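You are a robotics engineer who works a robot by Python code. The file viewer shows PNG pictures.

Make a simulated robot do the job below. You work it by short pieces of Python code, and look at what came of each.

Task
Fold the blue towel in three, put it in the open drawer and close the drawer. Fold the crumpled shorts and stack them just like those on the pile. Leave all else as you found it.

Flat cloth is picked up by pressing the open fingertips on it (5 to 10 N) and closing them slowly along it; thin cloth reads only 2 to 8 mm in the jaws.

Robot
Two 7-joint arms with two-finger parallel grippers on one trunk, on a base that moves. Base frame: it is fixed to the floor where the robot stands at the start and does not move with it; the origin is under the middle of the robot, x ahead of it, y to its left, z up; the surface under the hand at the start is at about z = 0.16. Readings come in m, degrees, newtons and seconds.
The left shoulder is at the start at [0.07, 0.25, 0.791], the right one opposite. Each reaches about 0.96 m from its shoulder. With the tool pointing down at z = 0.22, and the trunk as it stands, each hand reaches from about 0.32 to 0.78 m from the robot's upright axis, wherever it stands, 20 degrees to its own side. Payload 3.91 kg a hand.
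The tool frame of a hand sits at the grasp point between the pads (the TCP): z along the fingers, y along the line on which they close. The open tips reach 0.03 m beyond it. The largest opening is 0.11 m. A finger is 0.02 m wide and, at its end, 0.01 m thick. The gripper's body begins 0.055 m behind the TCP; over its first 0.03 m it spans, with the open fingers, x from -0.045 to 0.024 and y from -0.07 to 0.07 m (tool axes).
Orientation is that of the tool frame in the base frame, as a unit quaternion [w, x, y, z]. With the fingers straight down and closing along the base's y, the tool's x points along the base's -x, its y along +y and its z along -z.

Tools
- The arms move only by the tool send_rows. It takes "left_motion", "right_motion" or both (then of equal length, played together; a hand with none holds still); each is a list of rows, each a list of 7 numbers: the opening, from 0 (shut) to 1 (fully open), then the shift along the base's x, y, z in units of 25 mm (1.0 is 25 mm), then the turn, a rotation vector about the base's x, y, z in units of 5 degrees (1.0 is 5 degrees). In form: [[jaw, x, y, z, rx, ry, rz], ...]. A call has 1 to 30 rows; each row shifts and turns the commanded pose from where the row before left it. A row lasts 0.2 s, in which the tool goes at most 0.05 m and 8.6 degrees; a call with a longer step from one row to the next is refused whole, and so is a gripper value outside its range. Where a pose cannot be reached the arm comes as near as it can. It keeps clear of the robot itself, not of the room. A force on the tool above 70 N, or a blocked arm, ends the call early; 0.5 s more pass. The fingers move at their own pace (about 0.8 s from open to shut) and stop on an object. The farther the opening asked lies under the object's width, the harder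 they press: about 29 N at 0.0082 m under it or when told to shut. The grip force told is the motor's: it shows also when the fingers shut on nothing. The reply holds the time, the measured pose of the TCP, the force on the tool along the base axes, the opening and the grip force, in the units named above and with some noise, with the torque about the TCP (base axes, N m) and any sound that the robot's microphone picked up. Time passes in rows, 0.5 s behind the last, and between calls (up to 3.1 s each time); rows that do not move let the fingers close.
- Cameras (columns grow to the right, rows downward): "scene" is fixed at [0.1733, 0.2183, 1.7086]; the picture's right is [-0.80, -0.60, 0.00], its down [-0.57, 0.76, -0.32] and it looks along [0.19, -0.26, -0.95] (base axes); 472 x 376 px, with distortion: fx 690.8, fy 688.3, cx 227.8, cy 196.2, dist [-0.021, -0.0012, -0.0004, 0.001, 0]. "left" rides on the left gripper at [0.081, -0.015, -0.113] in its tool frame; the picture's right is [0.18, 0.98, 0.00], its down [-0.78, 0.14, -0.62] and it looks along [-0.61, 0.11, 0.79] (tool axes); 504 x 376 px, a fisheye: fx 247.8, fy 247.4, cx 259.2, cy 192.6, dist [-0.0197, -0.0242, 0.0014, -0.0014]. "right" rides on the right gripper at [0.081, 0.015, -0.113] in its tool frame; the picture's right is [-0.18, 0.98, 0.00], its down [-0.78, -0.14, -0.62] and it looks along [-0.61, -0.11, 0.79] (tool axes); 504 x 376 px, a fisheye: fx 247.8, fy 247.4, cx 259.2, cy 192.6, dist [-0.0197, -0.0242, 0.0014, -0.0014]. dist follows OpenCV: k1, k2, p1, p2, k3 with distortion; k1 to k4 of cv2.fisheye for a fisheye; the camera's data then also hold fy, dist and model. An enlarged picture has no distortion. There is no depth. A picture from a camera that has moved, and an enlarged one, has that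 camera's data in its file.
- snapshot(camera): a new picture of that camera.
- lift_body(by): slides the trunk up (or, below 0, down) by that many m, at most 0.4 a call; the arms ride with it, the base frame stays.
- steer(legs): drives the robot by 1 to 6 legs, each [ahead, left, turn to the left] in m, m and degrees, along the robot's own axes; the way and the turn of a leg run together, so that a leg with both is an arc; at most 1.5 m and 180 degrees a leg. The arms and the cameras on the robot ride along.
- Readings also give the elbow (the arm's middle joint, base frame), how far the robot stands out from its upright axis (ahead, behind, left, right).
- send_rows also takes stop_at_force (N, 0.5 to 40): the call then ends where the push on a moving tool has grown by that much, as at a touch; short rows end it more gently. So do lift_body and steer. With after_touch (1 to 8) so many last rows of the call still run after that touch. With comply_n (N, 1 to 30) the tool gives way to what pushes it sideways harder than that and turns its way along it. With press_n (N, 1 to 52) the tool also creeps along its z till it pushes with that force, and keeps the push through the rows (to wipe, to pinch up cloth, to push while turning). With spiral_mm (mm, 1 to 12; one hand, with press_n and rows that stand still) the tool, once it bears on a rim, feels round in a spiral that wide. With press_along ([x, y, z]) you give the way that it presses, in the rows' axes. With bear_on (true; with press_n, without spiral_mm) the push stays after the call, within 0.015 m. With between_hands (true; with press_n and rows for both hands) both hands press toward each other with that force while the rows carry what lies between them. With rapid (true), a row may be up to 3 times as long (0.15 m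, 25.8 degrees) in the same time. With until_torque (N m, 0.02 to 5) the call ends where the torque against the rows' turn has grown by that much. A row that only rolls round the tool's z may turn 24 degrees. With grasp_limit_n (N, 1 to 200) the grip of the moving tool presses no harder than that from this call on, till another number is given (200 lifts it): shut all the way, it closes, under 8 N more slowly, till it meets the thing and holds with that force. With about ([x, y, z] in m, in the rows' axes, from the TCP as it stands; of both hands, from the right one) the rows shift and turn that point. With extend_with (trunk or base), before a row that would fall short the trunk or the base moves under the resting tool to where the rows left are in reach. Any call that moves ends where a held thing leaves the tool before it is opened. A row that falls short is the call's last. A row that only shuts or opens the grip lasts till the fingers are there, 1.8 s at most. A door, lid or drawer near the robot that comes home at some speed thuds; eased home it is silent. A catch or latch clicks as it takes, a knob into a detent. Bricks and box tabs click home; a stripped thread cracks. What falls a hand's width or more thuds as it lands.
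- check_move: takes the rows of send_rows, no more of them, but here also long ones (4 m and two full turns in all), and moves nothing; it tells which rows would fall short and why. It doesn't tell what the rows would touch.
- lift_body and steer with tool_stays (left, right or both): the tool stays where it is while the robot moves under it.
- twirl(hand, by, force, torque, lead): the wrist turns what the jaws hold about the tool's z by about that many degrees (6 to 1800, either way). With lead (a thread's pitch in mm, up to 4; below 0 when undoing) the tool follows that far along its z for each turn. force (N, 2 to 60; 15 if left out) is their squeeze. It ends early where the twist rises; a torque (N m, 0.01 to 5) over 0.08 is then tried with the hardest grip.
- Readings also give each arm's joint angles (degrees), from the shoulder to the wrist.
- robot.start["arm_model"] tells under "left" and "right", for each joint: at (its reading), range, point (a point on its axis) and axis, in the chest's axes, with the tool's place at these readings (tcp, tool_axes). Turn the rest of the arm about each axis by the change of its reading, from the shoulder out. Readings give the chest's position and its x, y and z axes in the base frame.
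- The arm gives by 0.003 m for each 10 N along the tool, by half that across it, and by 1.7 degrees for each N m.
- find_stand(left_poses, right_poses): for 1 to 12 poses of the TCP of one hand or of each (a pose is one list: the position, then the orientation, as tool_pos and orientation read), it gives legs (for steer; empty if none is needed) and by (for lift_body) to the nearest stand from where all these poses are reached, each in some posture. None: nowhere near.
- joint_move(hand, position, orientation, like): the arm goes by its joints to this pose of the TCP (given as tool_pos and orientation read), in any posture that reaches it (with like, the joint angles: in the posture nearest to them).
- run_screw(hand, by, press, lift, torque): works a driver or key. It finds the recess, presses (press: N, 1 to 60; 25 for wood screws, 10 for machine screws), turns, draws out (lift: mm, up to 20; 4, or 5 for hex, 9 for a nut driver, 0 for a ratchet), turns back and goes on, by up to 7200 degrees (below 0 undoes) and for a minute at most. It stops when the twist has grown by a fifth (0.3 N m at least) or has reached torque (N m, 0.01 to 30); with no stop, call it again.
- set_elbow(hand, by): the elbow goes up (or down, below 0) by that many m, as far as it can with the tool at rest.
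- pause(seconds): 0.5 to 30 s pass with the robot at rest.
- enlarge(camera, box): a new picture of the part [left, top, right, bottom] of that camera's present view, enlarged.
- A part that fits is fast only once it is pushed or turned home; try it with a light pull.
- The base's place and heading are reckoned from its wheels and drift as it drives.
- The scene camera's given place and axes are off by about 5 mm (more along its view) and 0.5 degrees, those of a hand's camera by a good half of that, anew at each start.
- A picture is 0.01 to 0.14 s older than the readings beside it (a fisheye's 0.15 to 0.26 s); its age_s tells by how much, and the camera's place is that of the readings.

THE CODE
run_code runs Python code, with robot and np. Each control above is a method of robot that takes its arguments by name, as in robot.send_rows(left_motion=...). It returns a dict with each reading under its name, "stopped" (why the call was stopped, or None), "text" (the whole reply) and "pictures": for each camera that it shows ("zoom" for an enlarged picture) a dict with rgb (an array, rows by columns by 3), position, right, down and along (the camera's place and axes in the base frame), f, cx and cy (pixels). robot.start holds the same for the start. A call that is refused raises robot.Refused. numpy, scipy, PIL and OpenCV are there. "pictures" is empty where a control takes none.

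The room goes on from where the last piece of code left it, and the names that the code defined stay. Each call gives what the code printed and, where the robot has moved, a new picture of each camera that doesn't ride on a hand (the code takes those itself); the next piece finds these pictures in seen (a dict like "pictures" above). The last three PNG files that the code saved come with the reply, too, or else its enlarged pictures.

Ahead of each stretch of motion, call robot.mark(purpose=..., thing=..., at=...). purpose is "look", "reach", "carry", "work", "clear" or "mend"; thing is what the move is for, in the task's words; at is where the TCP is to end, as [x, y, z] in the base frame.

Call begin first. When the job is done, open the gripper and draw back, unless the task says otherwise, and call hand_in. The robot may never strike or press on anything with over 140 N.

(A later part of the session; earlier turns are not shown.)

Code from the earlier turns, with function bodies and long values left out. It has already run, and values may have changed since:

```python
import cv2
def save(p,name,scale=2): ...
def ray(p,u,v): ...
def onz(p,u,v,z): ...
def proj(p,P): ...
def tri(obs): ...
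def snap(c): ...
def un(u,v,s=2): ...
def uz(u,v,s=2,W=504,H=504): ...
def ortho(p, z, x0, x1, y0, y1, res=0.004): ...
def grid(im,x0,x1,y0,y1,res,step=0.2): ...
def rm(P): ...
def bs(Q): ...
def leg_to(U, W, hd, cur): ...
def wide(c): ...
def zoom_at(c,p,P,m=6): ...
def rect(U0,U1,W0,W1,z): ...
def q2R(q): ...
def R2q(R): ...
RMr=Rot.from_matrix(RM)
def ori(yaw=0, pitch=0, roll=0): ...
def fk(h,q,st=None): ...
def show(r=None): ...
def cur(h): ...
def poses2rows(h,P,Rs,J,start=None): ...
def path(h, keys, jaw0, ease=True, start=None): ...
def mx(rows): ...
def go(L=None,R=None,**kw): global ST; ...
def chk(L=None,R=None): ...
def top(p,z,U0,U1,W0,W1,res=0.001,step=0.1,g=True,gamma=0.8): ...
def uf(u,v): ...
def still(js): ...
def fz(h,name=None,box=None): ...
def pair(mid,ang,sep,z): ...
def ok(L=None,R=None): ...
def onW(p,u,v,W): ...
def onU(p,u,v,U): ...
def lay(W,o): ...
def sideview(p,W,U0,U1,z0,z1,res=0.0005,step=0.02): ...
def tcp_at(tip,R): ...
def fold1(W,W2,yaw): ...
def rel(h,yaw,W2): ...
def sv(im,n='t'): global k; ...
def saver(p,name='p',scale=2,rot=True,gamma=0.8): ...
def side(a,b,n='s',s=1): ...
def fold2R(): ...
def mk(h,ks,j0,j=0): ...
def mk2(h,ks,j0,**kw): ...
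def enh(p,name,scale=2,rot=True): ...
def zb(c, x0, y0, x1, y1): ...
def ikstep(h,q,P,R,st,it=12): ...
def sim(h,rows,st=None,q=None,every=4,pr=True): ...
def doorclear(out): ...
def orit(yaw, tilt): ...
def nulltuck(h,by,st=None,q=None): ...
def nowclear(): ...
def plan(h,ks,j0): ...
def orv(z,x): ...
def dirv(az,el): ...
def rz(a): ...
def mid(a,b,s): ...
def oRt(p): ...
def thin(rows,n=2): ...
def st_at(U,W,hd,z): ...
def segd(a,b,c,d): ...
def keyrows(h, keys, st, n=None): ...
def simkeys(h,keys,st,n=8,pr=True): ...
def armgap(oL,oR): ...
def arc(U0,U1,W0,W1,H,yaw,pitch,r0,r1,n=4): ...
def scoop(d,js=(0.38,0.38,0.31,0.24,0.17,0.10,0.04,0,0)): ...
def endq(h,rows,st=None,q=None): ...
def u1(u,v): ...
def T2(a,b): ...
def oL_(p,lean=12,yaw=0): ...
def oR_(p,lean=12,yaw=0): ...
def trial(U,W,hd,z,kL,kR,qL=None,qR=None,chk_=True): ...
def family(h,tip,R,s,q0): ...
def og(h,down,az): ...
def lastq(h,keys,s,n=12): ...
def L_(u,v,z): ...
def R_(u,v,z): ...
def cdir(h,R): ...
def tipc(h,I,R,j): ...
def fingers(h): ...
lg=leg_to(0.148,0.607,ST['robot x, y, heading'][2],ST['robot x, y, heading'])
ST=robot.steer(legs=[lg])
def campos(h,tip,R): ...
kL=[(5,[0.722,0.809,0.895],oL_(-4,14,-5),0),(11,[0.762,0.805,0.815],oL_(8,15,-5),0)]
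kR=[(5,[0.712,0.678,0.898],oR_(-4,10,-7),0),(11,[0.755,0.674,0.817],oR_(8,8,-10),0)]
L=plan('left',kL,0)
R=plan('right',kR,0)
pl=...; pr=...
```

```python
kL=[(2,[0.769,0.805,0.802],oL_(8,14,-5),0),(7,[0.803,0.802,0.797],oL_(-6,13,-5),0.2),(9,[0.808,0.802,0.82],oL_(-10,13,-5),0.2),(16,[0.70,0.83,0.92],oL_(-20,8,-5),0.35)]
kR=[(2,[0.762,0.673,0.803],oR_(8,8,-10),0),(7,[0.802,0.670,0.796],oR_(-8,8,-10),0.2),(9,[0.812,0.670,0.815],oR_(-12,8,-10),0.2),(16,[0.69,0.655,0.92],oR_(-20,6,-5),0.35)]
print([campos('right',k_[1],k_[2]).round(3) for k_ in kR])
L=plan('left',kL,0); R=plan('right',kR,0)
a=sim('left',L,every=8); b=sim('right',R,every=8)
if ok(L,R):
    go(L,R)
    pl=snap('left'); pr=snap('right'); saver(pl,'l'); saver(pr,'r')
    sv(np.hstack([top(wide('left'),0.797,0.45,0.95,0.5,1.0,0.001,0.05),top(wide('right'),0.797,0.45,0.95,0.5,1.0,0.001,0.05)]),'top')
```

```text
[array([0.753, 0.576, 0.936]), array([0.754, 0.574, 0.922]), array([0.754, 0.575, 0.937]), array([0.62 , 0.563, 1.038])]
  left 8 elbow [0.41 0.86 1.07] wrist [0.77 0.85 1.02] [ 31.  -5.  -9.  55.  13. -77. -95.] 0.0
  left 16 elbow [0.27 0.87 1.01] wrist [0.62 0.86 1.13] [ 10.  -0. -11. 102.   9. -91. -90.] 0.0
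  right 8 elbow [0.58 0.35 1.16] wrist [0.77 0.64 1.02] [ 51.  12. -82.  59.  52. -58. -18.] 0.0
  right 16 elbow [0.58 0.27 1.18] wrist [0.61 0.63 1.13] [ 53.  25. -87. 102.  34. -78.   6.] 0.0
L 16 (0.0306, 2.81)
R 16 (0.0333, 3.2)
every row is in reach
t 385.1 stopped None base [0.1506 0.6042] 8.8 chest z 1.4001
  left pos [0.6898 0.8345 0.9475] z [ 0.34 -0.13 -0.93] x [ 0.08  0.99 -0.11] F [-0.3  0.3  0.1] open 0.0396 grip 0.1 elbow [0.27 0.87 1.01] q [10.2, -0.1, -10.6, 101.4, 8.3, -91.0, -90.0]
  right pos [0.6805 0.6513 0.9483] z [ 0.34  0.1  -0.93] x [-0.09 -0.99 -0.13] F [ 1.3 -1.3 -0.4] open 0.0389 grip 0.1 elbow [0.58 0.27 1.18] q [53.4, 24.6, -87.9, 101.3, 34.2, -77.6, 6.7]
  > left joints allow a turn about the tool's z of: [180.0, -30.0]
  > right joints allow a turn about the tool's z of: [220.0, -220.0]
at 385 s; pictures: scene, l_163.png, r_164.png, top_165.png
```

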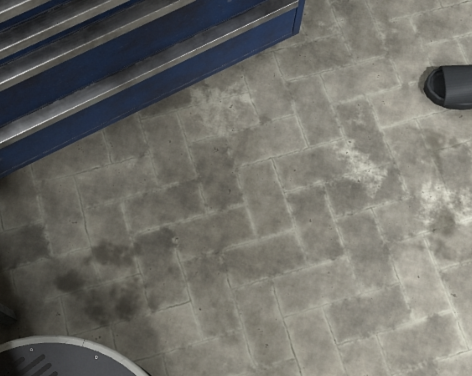

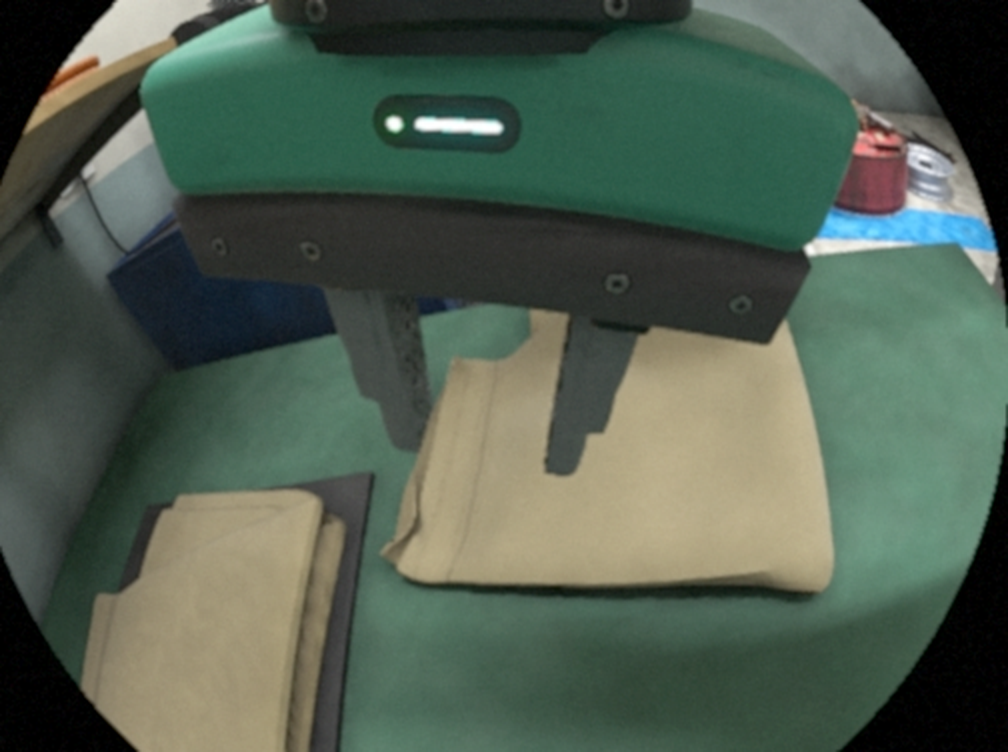

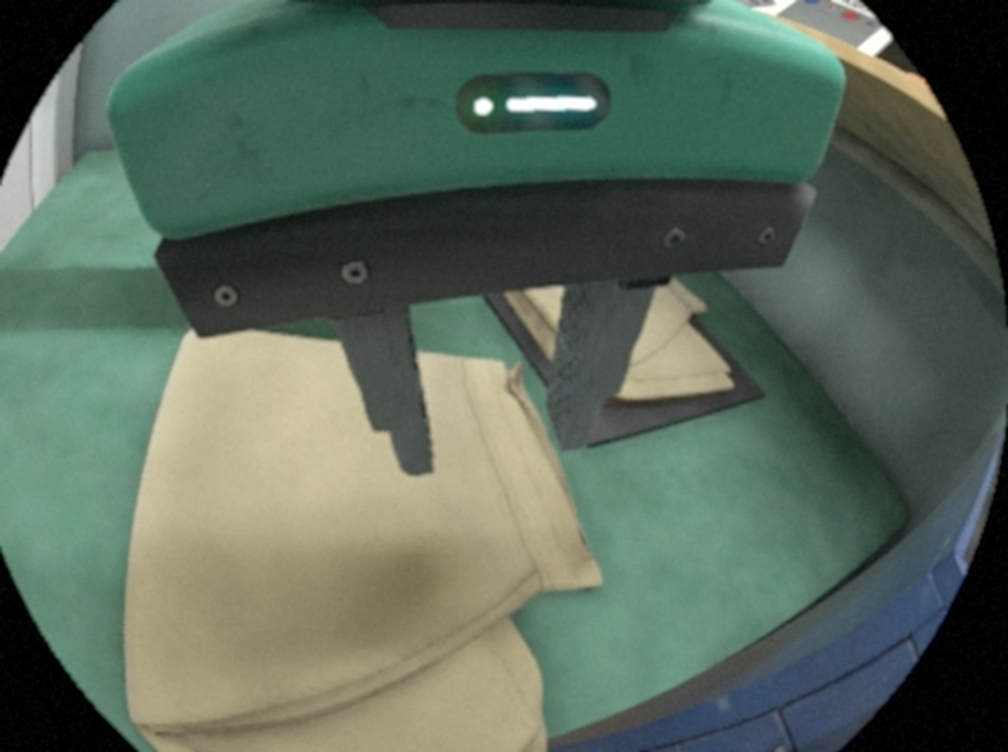

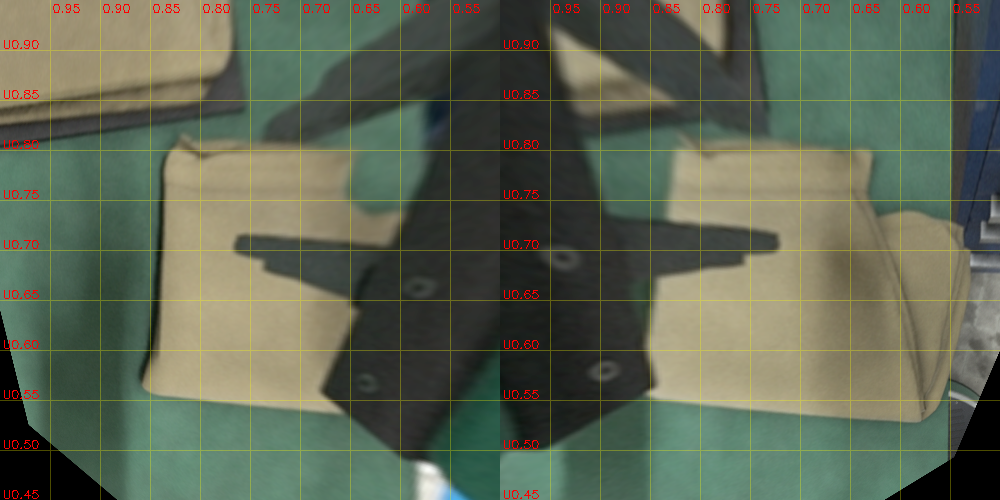

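```python
robot.mark(purpose='reach',thing='shorts',at=[float(x) for x in bs([0.555,0.72,0.82])])
def tipo(h,O,R,j): return list(np.array(O)+cdir(h,R)*j*0.055)
GL=og('left',52,-5.5); GR=og('right',52,3)
L=plan('left',[(12,tipo('left',[0.528,0.822,0.815],GL,0.42),GL,0.42)],0.35)
R=plan('right',[(12,tipo('right',[0.508,0.617,0.815],GR,0.42),GR,0.42)],0.35)
a=sim('left',L,every=6); b=sim('right',R,every=6); dc=doorclear(a); print(dc)
if ok(L,R) and min(dc)>0.05:
    go(L,R)
    pl=snap('left'); pr=snap('right')
    zl=zb('left',300,280,700,680); zr=zb('right',300,280,700,680); saver(zl,'zl'); saver(zr,'zr')
    sv(np.hstack([top(zl,0.795,0.48,0.64,0.74,0.90,0.00032,0.02),top(zr,0.795,0.48,0.64,0.54,0.70,0.00032,0.02)]),'top')
```

```text
left 6 elbow [0.15 0.87 1.  ] wrist [0.52 0.85 1.07] [ -7.   3. -13. 111.   4. -74. -90.] 0.0
  left 12 elbow [0.04 0.87 1.03] wrist [0.41 0.83 1.  ] [-23.   5. -14. 113.  -1. -52. -90.] 0.0002
  right 6 elbow [0.55 0.26 1.14] wrist [0.5  0.62 1.07] [ 47.  25. -98. 108.  14. -83.  16.] 0.0
  right 12 elbow [0.51 0.27 1.1 ] wrist [0.39 0.61 1.  ] [  39.   22. -109.  109.   -5.  -91.   22.] 0.0
(np.float64(0.258), np.float64(0.192))
L 12 (0.0233, 1.56)
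R 12 (0.0248, 1.76)
every row is in reach
t 387.8 stopped None base [0.1506 0.6042] 8.8 chest z 1.4002
  left pos [0.5268 0.8223 0.8538] z [ 0.61 -0.06 -0.79] x [0.09 1.   0.  ] F [-0.3 -0.1  1. ] open 0.0455 grip 0.1 elbow [0.04 0.87 1.02] q [-23.0, 4.4, -13.3, 113.2, -1.1, -51.7, -90.4]
  right pos [0.5073 0.6171 0.8528] z [ 0.61  0.03 -0.79] x [ 0.05 -1.    0.01] F [ 1.7 -2.4 -0.7] open 0.0448 grip 0.0 elbow [0.51 0.28 1.1 ] q [39.5, 21.6, -108.9, 108.3, -4.0, -90.8, 22.2]
  > left joints allow a turn about the tool's z of: [210.0, -30.0]
  > right joints allow a turn about the tool's z of: [220.0, -230.0]
at 388 s; pictures: scene, zl_166.png, zr_167.png, top_168.png
```

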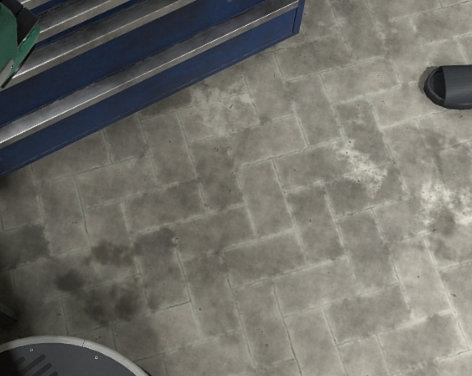

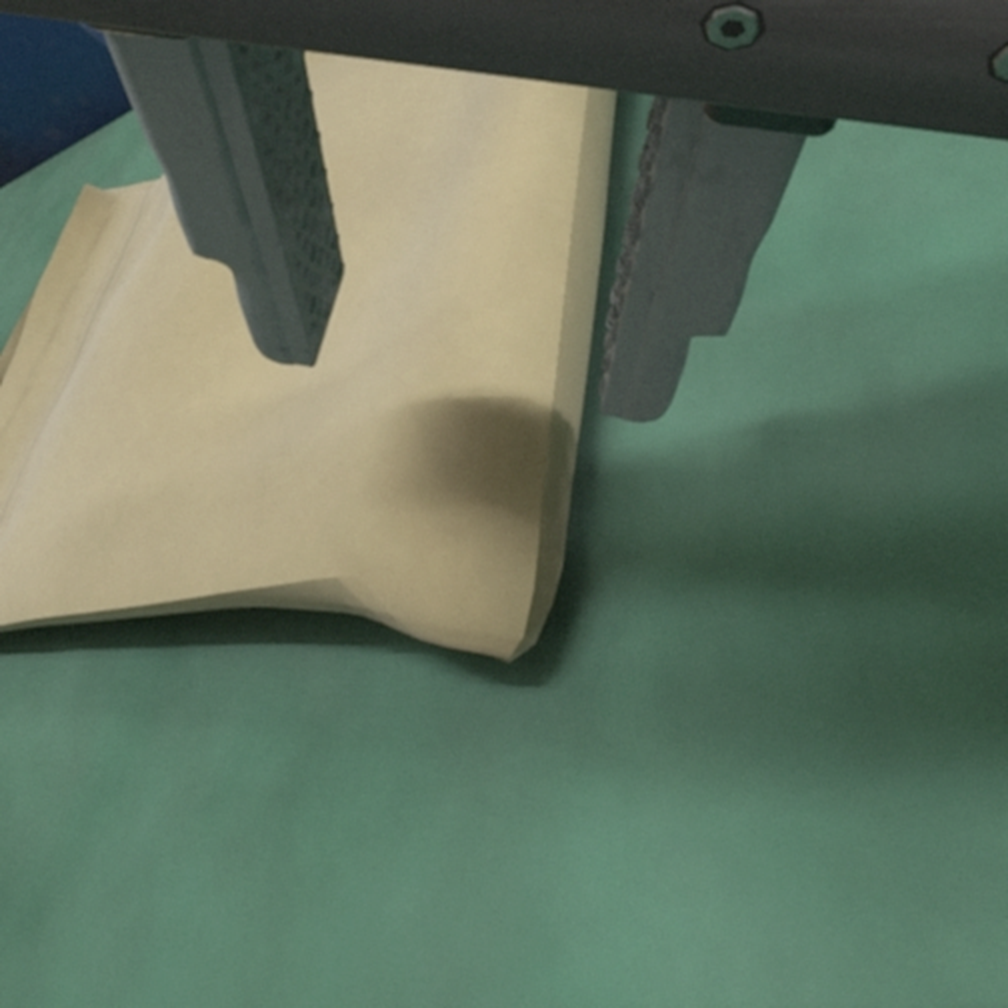

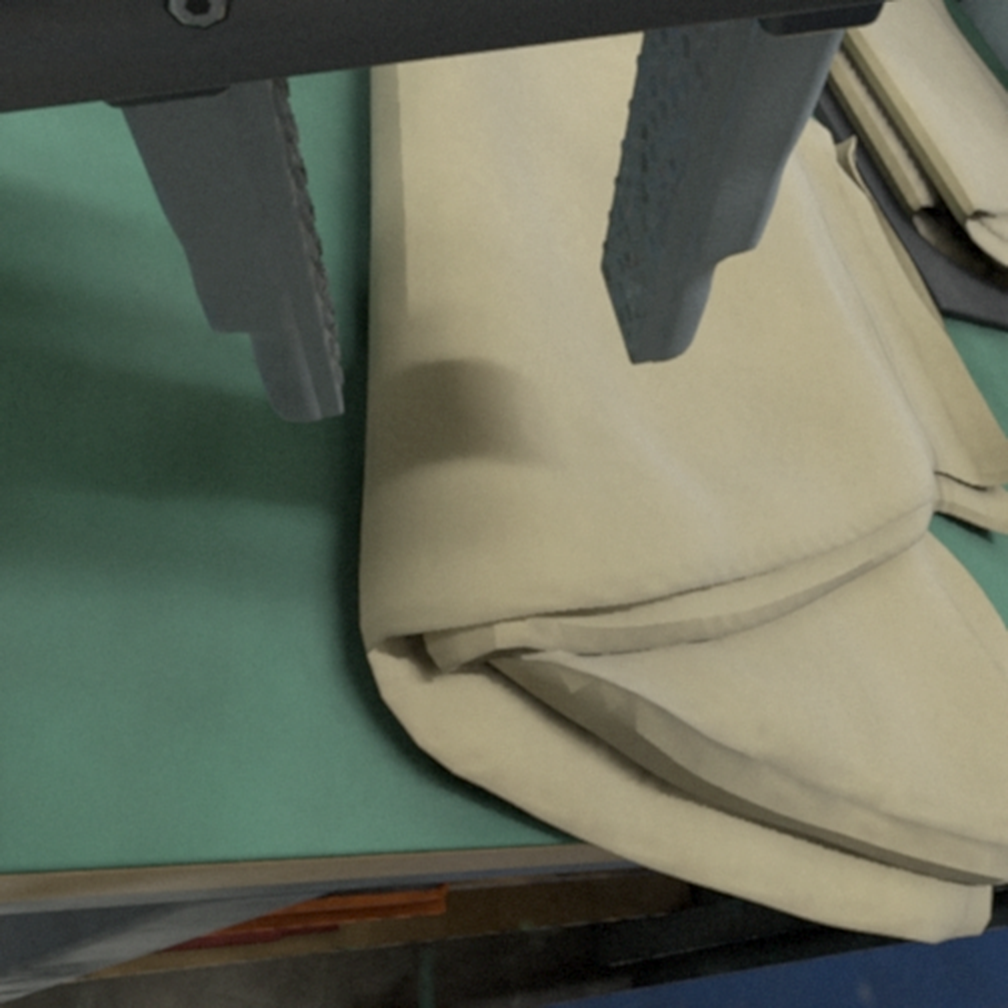

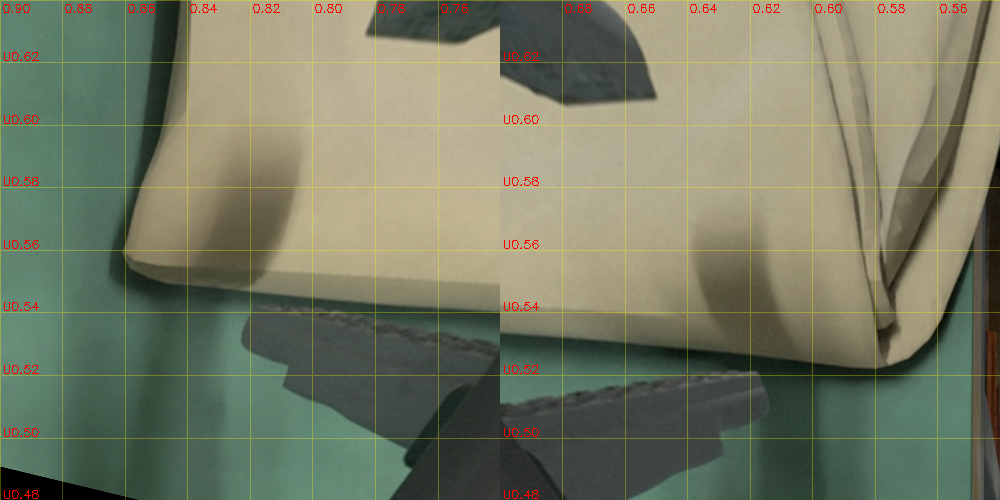

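```python
OL=np.array([0.539,0.821,0.7895]); OR=np.array([0.519,0.617,0.7895])
L=plan('left',[(4,tipo('left',OL,GL,0.42),GL,0.42)],0.42); R=plan('right',[(4,tipo('right',OR,GR,0.42),GR,0.42)],0.42)
go(L,R)
go(still([0.42]*3),still([0.42]*3),press_n=3,press_along=[0,0,-1])
for h in ('left','right'): print(h,'inner, outer',fingers(h))
zl=zb('left',300,280,700,680); zr=zb('right',300,280,700,680); side(zl,zr,'z',1)
```

```text
t 389.0 stopped None base [0.1505 0.6043] 8.9 chest z 1.4002
  left pos [0.5391 0.8216 0.8275] z [ 0.61 -0.06 -0.79] x [ 0.09  1.   -0.  ] F [-0.2  0.   0.9] open 0.0455 grip 0.1 elbow [0.05 0.87 1.02] q [-20.8, 4.2, -13.7, 107.7, -1.1, -48.4, -89.9]
  right pos [0.5188 0.6174 0.8272] z [ 0.61  0.03 -0.79] x [ 0.05 -1.   -0.  ] F [ 1.7 -2.4 -0.5] open 0.0448 grip 0.2 elbow [0.51 0.28 1.1 ] q [38.6, 21.3, -108.9, 103.6, -5.1, -86.5, 22.8]
  > left joints allow a turn about the tool's z of: [210.0, -30.0]
  > right joints allow a turn about the tool's z of: [220.0, -230.0]
t 390.0 stopped None base [0.1506 0.6042] 8.8 chest z 1.4002
  left pos [0.5394 0.821  0.8251] z [ 0.61 -0.06 -0.79] x [ 0.09  1.   -0.  ] F [-0.5 -0.1  0.9] open 0.0455 grip 0.0 elbow [0.06 0.87 1.02] q [-20.7, 4.2, -13.7, 107.3, -1.1, -48.1, -89.9]
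  right pos [0.5191 0.617  0.8246] z [ 0.61  0.03 -0.79] x [ 0.05 -1.   -0.  ] F [ 1.6 -2.4 -0.9] open 0.0448 grip 0.0 elbow [0.5  0.28 1.1 ] q [38.5, 21.3, -108.9, 103.2, -5.2, -86.2, 22.9]
  > left joints allow a turn about the tool's z of: [210.0, -30.0]
  > right joints allow a turn about the tool's z of: [220.0, -230.0]
left inner, outer (array([0.5756, 0.8176, 0.8155]), array([0.5399, 0.8209, 0.7875]))
right inner, outer (array([0.5552, 0.6189, 0.8148]), array([0.5199, 0.6171, 0.7872]))
at 390 s; pictures: scene, z_169.png
```

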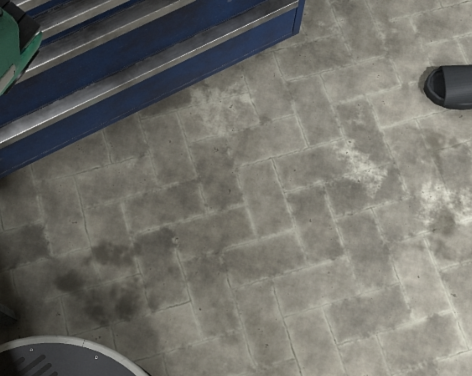

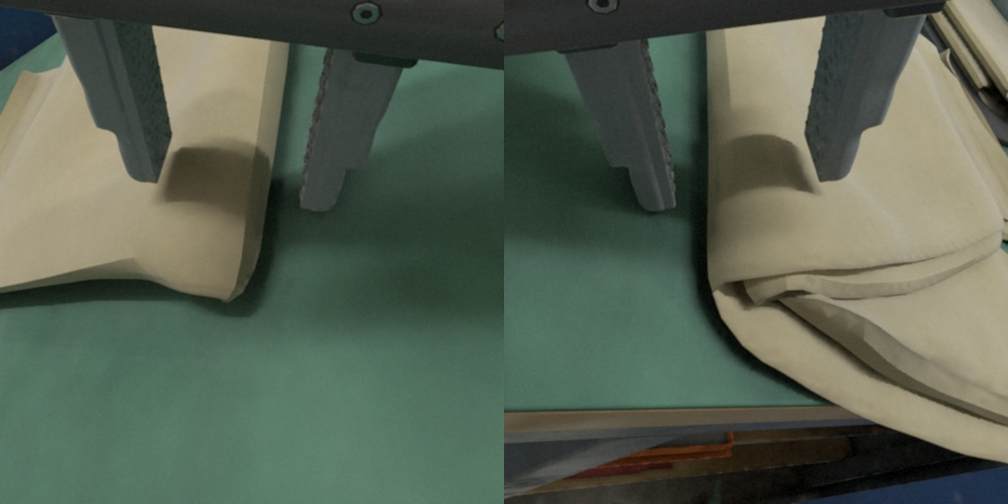

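```python
ax=dirv(-5.5,0)
OL=fingers('left')[1]; OR=fingers('right')[1]
st_=[(0.003,0.42),(0.007,0.42),(0.012,0.42),(0.017,0.37),(0.022,0.32),(0.027,0.27),(0.032,0.22),(0.036,0.17),(0.039,0.12),(0.039,0.05),(0.039,0),(0.039,0)]
def slide(h,O,G): return path(h,[(i+1,tcp_at(tipo(h,O+ax*d,G,max(j,0.12)),G),G,j) for i,(d,j) in enumerate(st_)],0.42,ease=False)
L=slide('left',OL,GL); R=slide('right',OR,GR)
if ok(L,R):
    go(L,R,press_n=3,press_along=[0,0,-1])
    for h in ('left','right'): print(h,'inner, outer',fingers(h))
    zl=zb('left',300,280,700,680); zr=zb('right',300,280,700,680); saver(zl,'zl'); saver(zr,'zr')
```

```text
L 12 (0.005, 0.11)
R 12 (0.005, 0.1)
every row is in reach
t 392.6 stopped None base [0.1505 0.6043] 8.9 chest z 1.4003
  left pos [0.5643 0.8192 0.8176] z [ 0.61 -0.07 -0.79] x [ 0.11  0.99 -0.  ] F [-2.7 -0.8  3.4] open 0.0129 grip 27.1 elbow [0.08 0.87 1.01] q [-16.8, 4.3, -14.4, 103.4, 0.1, -48.0, -89.9]
  right pos [0.5434 0.6141 0.8144] z [ 0.61  0.04 -0.79] x [ 0.05 -1.   -0.01] F [-1.5 -1.1  3.2] open 0.0122 grip 26.6 elbow [0.51 0.27 1.1 ] q [39.2, 22.0, -107.7, 100.3, -4.5, -82.1, 22.1]
  > left joints allow a turn about the tool's z of: [210.0, -30.0]
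  > right joints allow a turn about the tool's z of: [220.0, -230.0]
left inner, outer (array([0.5877, 0.8166, 0.798 ]), array([0.5776, 0.8177, 0.79  ]))
right inner, outer (array([0.5666, 0.6155, 0.7945]), array([0.557, 0.615, 0.787]))
at 393 s; pictures: scene, zl_170.png, zr_171.png
```

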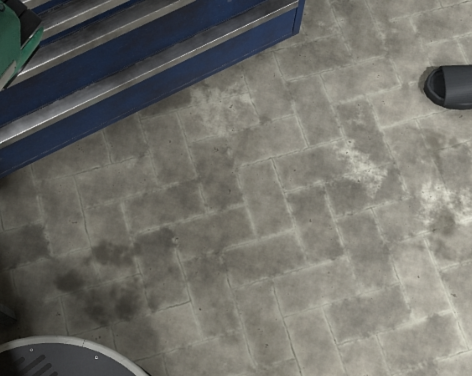

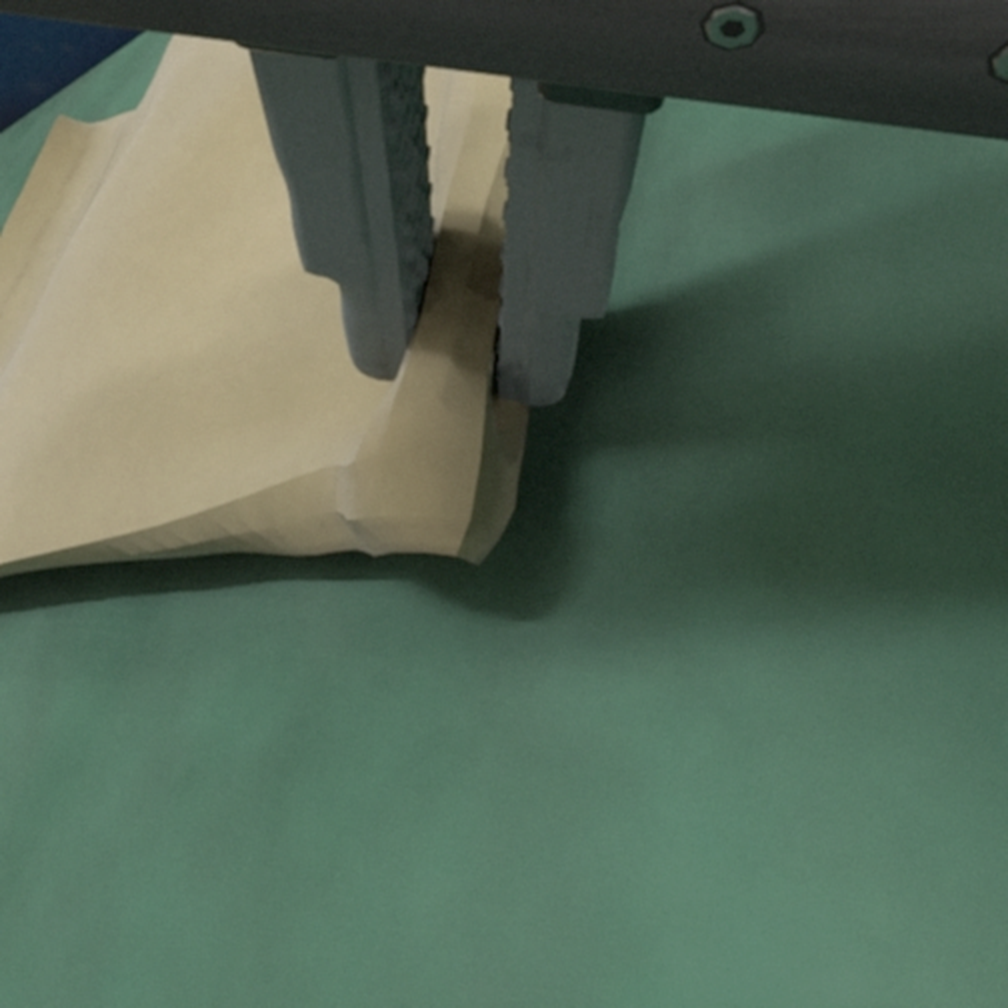

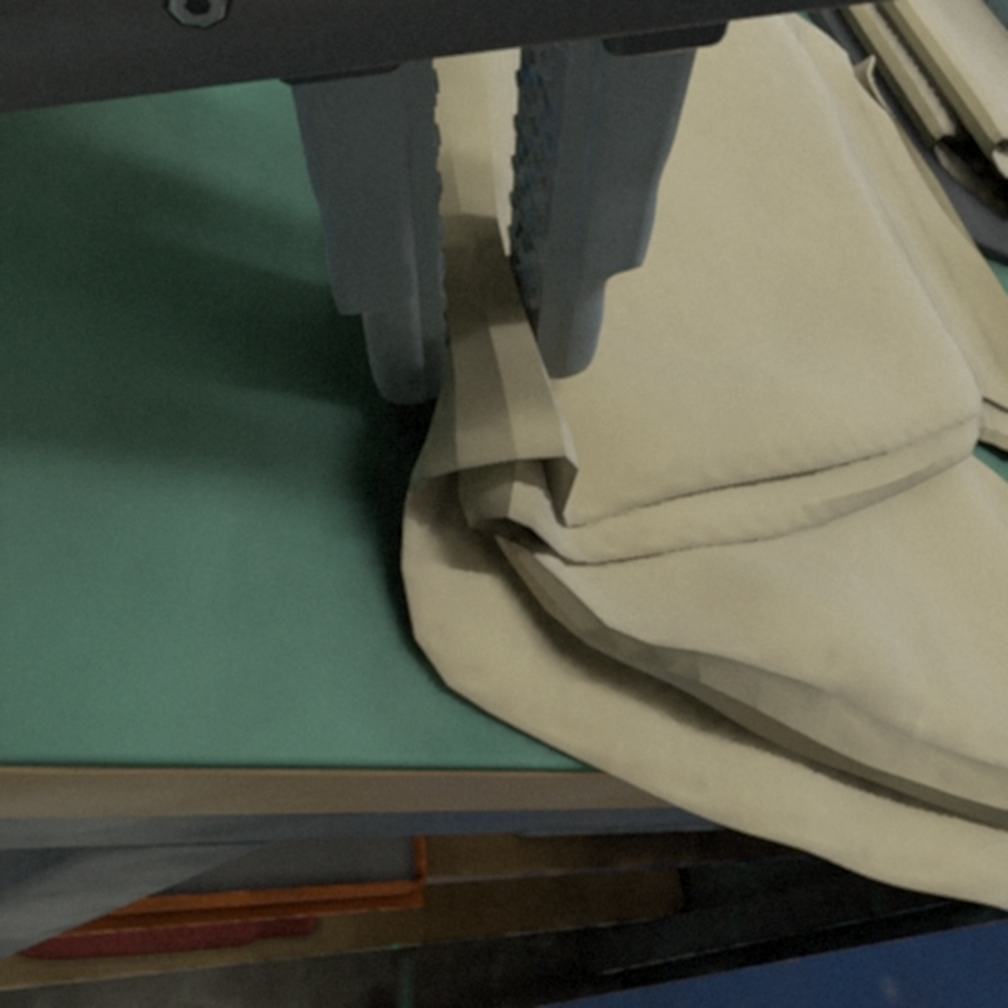

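```python
robot.mark(purpose='carry',thing='shorts',at=[float(x) for x in bs([0.84,0.94,0.85])])
def tipnow(h):
    P,R=cur(h); return P+0.03*(RMr.inv()*R).apply([0,0,1.])
TL=tipnow('left'); TR=tipnow('right'); C0=(TL+TR)/2; half=(TL-TR)/2; half[2]=0; print(C0,half,np.linalg.norm(half)*2,np.degrees(np.arctan2(half[1],half[0]))-90)
def pair(keys,j0=0,dL=0,dR=8.5):
    # keys: (row, centre of the two tips, packet axis deg, pitch down, jaw)
    hw=np.linalg.norm(half)
    kL=[(n,list(np.array(c)+hw*dirv(a+90,0)),og('left',p,a+dL),j) for n,c,a,p,j in keys]
    kR=[(n,list(np.array(c)-hw*dirv(a+90,0)),og('right',p,a+dR),j) for n,c,a,p,j in keys]
    return plan('left',kL,j0),plan('right',kR,j0)
L,R=pair([(5,[0.592,0.715,0.86],-5.5,50,0),(12,[0.67,0.715,0.99],-4,38,0),(21,[0.735,0.73,1.14],1,15,0)])
a=sim('left',L,every=7); b=sim('right',R,every=7); dc=doorclear(a); print(dc)
if ok(L,R) and min(dc)>0.05:
    go(L,R)
    pl=snap('left'); pr=snap('right'); saver(pl,'l'); saver(pr,'r')
```

```text
[0.5722 0.7162 0.7924] [0.0104 0.1009 0.    ] 0.20296462069355004 -5.893215898818568
  left 7 elbow [0.1  0.86 1.01] wrist [0.47 0.83 1.06] [-14.   3. -14. 114.  -1. -57. -89.] 0.0
  left 14 elbow [0.17 0.85 1.  ] wrist [0.51 0.83 1.15] [ -4.  -0. -14. 121.  -3. -60. -89.] 0.0
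  left 21 elbow [0.21 0.84 1.  ] wrist [0.52 0.83 1.2 ] [  0.  -3. -13. 124.  -7. -50. -87.] 0.0
  right 7 elbow [0.54 0.26 1.14] wrist [0.45 0.6  1.06] [  46.   25. -105.  113.   -3.  -91.   17.] 0.0
  right 14 elbow [0.58 0.24 1.21] wrist [0.5  0.6  1.15] [  58.   29. -101.  120.   -4.  -95.   11.] 0.0
  right 21 elbow [0.61 0.24 1.26] wrist [0.53 0.59 1.2 ] [  66.   30. -101.  123.  -14.  -94.    9.] 0.0
(np.float64(0.259), np.float64(0.198))
L 21 (0.0224, 2.61)
R 21 (0.0231, 2.61)
every row is in reach
t 397.2 stopped None base [0.1506 0.6042] 8.8 chest z 1.4005
  left pos [0.7052 0.8298 1.1466] z [ 0.97  0.02 -0.26] x [-0.02  1.    0.  ] F [-0.1 -1.8  0.3] open 0.0115 grip 22.8 elbow [0.2  0.84 1.  ] q [0.0, -3.2, -13.1, 124.3, -8.0, -49.8, -86.5]
  right pos [0.7102 0.6221 1.1459] z [ 0.95  0.16 -0.26] x [ 0.16 -0.99 -0.  ] F [ 2.2 -2.9 -2.6] open 0.0111 grip 23.4 elbow [0.6  0.24 1.25] q [65.7, 30.1, -100.7, 122.6, -15.0, -94.1, 8.4]
  > left joints allow a turn about the tool's z of: [220.0, -10.0]
  > right joints allow a turn about the tool's z of: [240.0, -230.0]
at 398 s; pictures: scene, l_172.png, r_173.png
```

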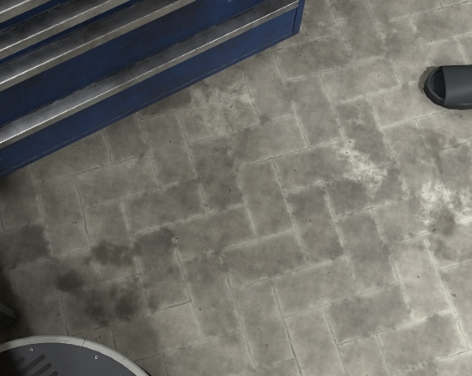

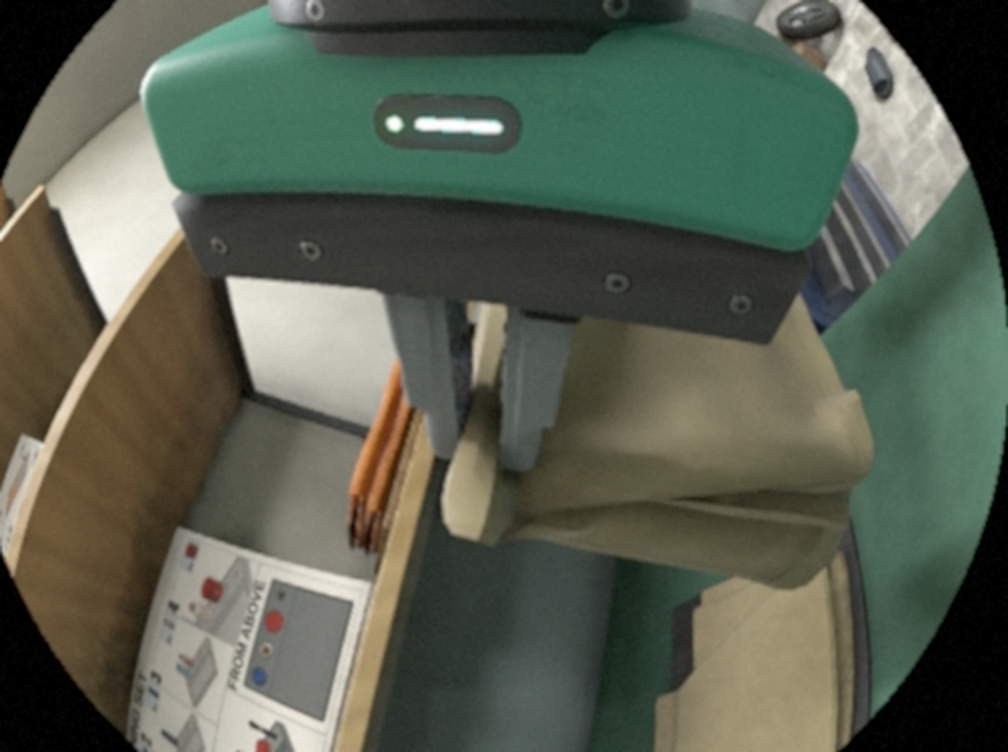

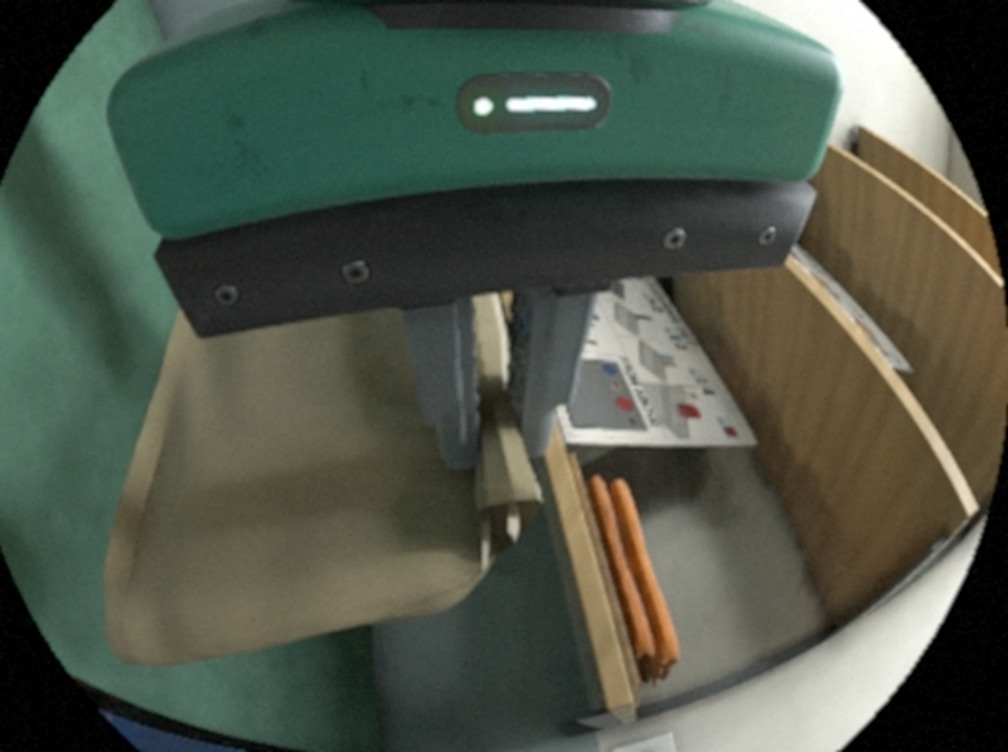

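```python
def view(p,az,el,f=400,W=800,H=800,gamma=0.75):
    d=dirv(az,el); r=dirv(az-90,0); dn=np.cross(d,r)
    v=dict(position=p['position'],right=bs(r),down=bs(dn),along=bs(d),f=f,cx=W/2,cy=H/2)
    u_,v_=np.meshgrid(np.arange(W),np.arange(H))
    D=(np.array(v['along'])[None]+((u_.ravel()-W/2)/f)[:,None]*np.array(v['right'])[None]+((v_.ravel()-H/2)/f)[:,None]*np.array(v['down'])[None])
    uv=proj(p,np.array(p['position'])+D).astype(np.float32)
    im=cv2.remap(p['rgb'],uv[:,0].reshape(H,W),uv[:,1].reshape(H,W),cv2.INTER_CUBIC)
    v['rgb']=(255*(im/255.)**gamma).astype(np.uint8); return v
wl=wide('left'); wr=wide('right')
vl=view(pl,-15,-30,f=420); vr=view(pr,15,-30,f=420)
sv(vl['rgb'],'vl'); sv(vr['rgb'],'vr')
print(rm(pl['position']),rm(pr['position']))
```

```text
[0.5917 0.9087 1.1611] [0.6112 0.5237 1.161 ]
at 401 s; pictures: vl_174.png, vr_175.png
```

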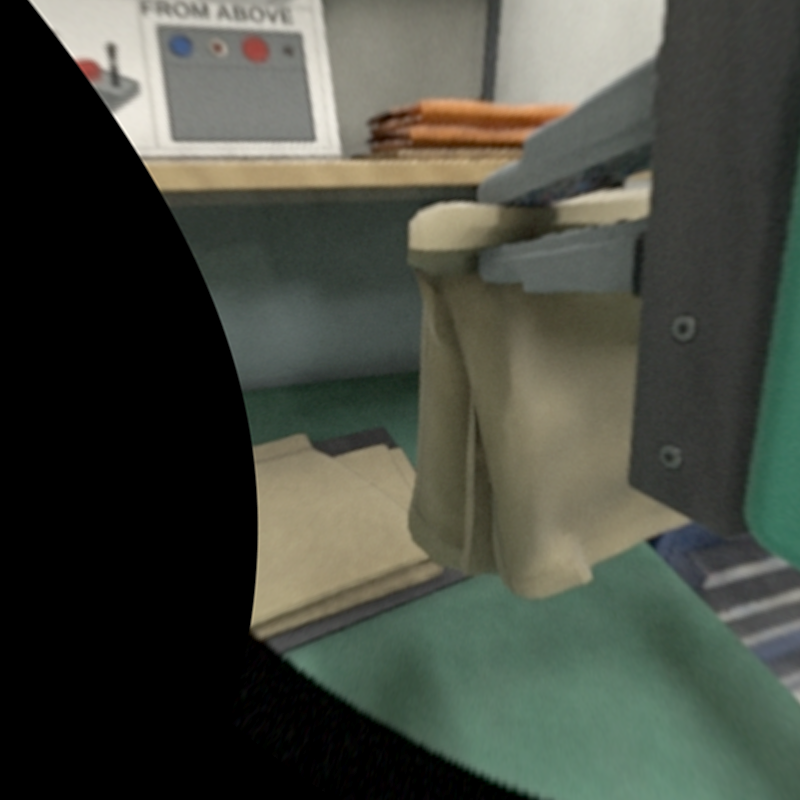

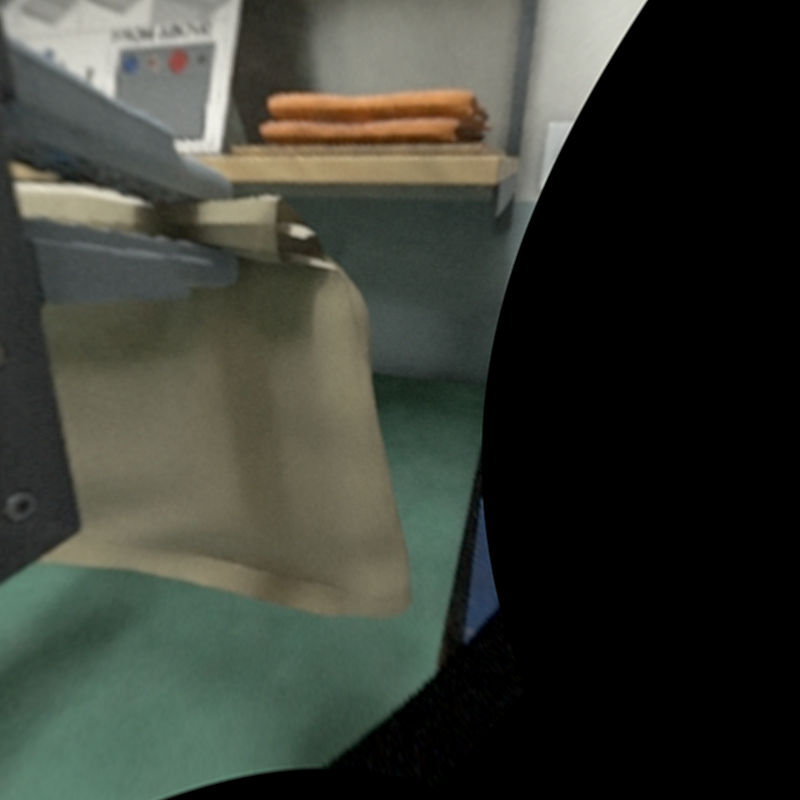

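```python
zl=zb('left',660,340,920,620); zr=zb('right',80,400,360,690)
a_=view(zl,-35,-48,f=1100,W=800,H=800); b_=view(zr,12,-50,f=1100)
sv(a_['rgb'],'vl'); sv(b_['rgb'],'vr')
def T(a,b): 
    x,e=tri([(vl,*a),(vr,*b)]); return rm(x).round(3),e
print('card corner',T((341,155),(221,153)))
print('shirt top left',T((420,101),(275,93)))
for nm,v,uv in (('shelf under L',vl,(200,192)),('shelf under L',vl,(450,187)),('shelf under R',vr,(260,184)),('shelf under R',vr,(495,186)),('shelf top R',vr,(495,157))):
    print(nm,[onU(v,*uv,U_).round(3) for U_ in (0.94,0.96,0.98)])
```

```text
card corner (array([1.063, 0.842, 1.164]), [0.001, 0.001])
shirt top left (array([1.054, 0.765, 1.211]), [0.0033, 0.0033])
shelf under L [array([0.94 , 0.959, 1.14 ]), array([0.96 , 0.961, 1.139]), array([0.98 , 0.964, 1.138])]
shelf under L [array([0.94 , 0.775, 1.141]), array([0.96 , 0.767, 1.14 ]), array([0.98 , 0.759, 1.139])]
shelf under R [array([0.94 , 0.725, 1.143]), array([0.96 , 0.738, 1.142]), array([0.98 , 0.75 , 1.141])]
shelf under R [array([0.94 , 0.544, 1.144]), array([0.96 , 0.546, 1.143]), array([0.98 , 0.547, 1.142])]
shelf top R [array([0.94 , 0.546, 1.161]), array([0.96 , 0.548, 1.161]), array([0.98 , 0.549, 1.161])]
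at 401 s; pictures: vl_176.png, vr_177.png
```

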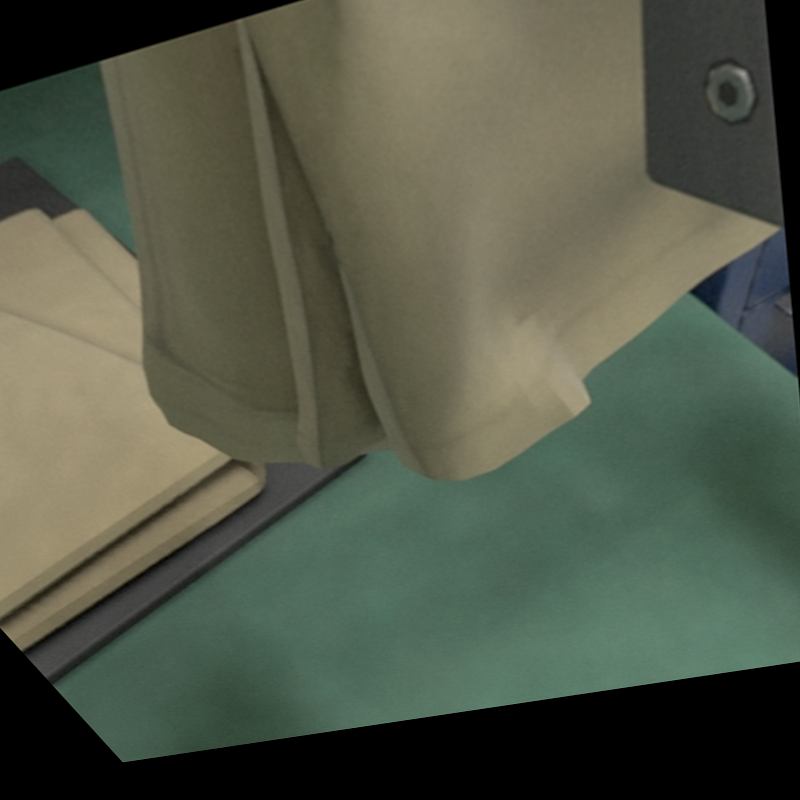

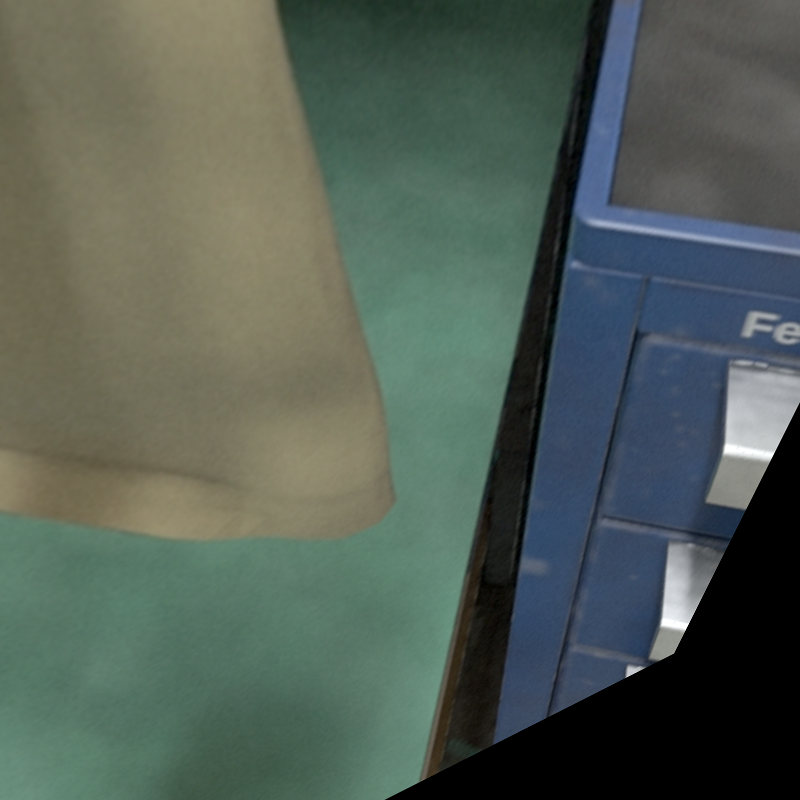

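```python
for W_ in (0.84,0.855,0.87): print(W_,'waist fold side',onW(a_,168,422,W_).round(3),'band seam',onW(a_,145,345,W_).round(3),'spine end',onW(vl,410,235,W_).round(3))
for W_ in (0.80,0.82,0.84): print(W_,'far leg hem',onW(a_,320,468,W_).round(3),'near leg hem',onW(a_,445,480,W_).round(3))
for U_ in (0.72,0.74,0.76): print(U_,'outer hem',onU(b_,392,505,U_).round(3),onU(b_,200,540,U_).round(3))
zp=zb('left',620,540,920,752)
sv(top(zp,0.82,0.72,1.2,0.70,1.18,0.0006,0.05),'top')
```

```text
0.84 waist fold side [0.814 0.84  0.905] band seam [0.818 0.84  0.935] spine end [0.827 0.84  1.124]
0.855 waist fold side [0.765 0.855 0.961] band seam [0.769 0.855 0.985] spine end [0.776 0.855 1.132]
0.87 waist fold side [0.717 0.87  1.017] band seam [0.719 0.87  1.034] spine end [0.724 0.87  1.14 ]
0.8 far leg hem [0.793 0.8   0.875] near leg hem [0.727 0.8   0.939]
0.82 far leg hem [0.756 0.82  0.928] near leg hem [0.702 0.82  0.98 ]
0.84 far leg hem [0.719 0.84  0.981] near leg hem [0.677 0.84  1.021]
0.72 outer hem [0.72  0.548 0.999] [0.72  0.588 0.975]
0.74 outer hem [0.74  0.553 0.969] [0.74  0.599 0.94 ]
0.76 outer hem [0.76  0.557 0.939] [0.76  0.611 0.906]
at 401 s; pictures: top_178.png
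```

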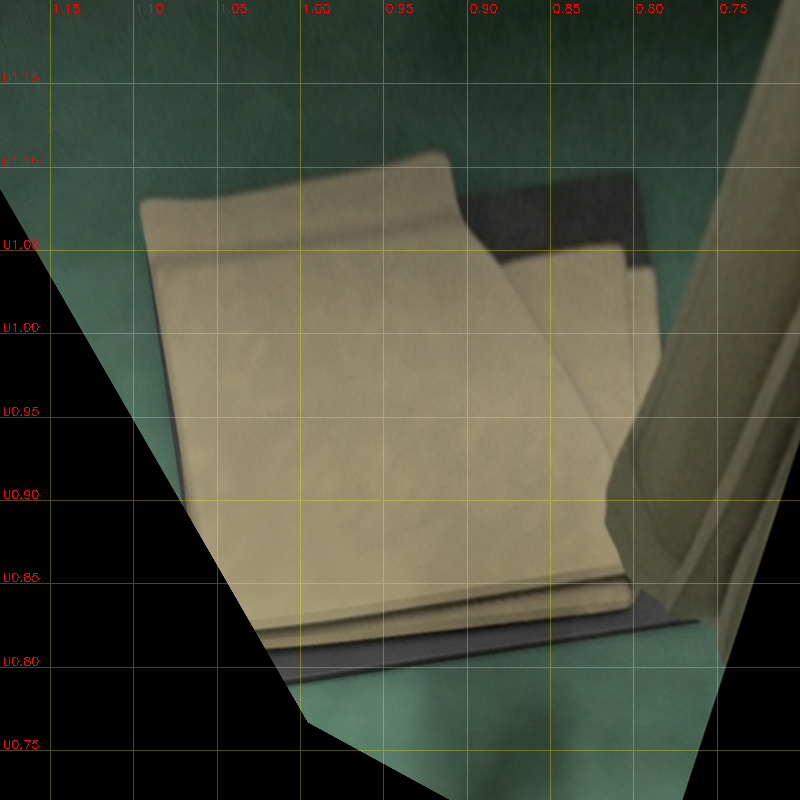

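```python
lg=leg_to(0.168,0.69,14-24,ST['robot x, y, heading']); print(lg)
ST=robot.steer(legs=[lg]); show(); print(nowclear())
pl=snap('left'); pr=snap('right')
zp=zb('left',600,500,940,752); zp2=zp
sv(top(zp,0.82,0.72,1.2,0.70,1.18,0.0006,0.05),'top')
ST=robot.lift_body(by=-0.08); show(); print(nowclear())
pl=snap('left'); pr=snap('right')
vl=view(pl,-10,-30,f=420); vr=view(pr,25,-30,f=420); sv(np.hstack([vl['rgb'],vr['rgb']]),'v')
```

```text
[0.03405480238315885, 0.08071171538852955, 5.199999999999999]
t 402.3 stopped None base [0.1651 0.6889] 13.9 chest z 1.4003
  left pos [0.6984 0.9664 1.1469] z [ 0.96  0.11 -0.26] x [-0.12  0.99 -0.  ] F [ 0.3 -1.5  0. ] open 0.0115 grip 22.9 elbow [0.2  0.93 1.  ] q [0.0, -3.2, -13.1, 124.3, -8.0, -49.9, -86.5]
  right pos [0.7225 0.7604 1.1462] z [ 0.94  0.24 -0.25] x [ 0.25 -0.97 -0.  ] F [ 2.2 -2.9 -2.2] open 0.0111 grip 23.2 elbow [0.65 0.37 1.25] q [65.8, 30.1, -100.7, 122.6, -14.9, -94.2, 8.4]
(np.float64(0.18), np.float64(0.139))
t 405.9 stopped None base [0.1651 0.6886] 13.9 chest z 1.3202
  left pos [0.6985 0.9654 1.067 ] z [ 0.96  0.11 -0.26] x [-0.12  0.99 -0.  ] F [-0.1 -2.   0. ] open 0.0115 grip 23.4 elbow [0.2  0.93 0.92] q [0.1, -3.2, -13.1, 124.3, -8.0, -50.0, -86.5]
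  right pos [0.7223 0.7592 1.0669] z [ 0.94  0.24 -0.26] x [ 0.25 -0.97 -0.  ] F [ 2.3 -3.1 -2.3] open 0.0111 grip 23.0 elbow [0.65 0.36 1.17] q [65.8, 30.1, -100.6, 122.7, -14.9, -94.3, 8.3]
(np.float64(0.181), np.float64(0.134))
at 407 s; pictures: scene, top_179.png, v_180.png
```

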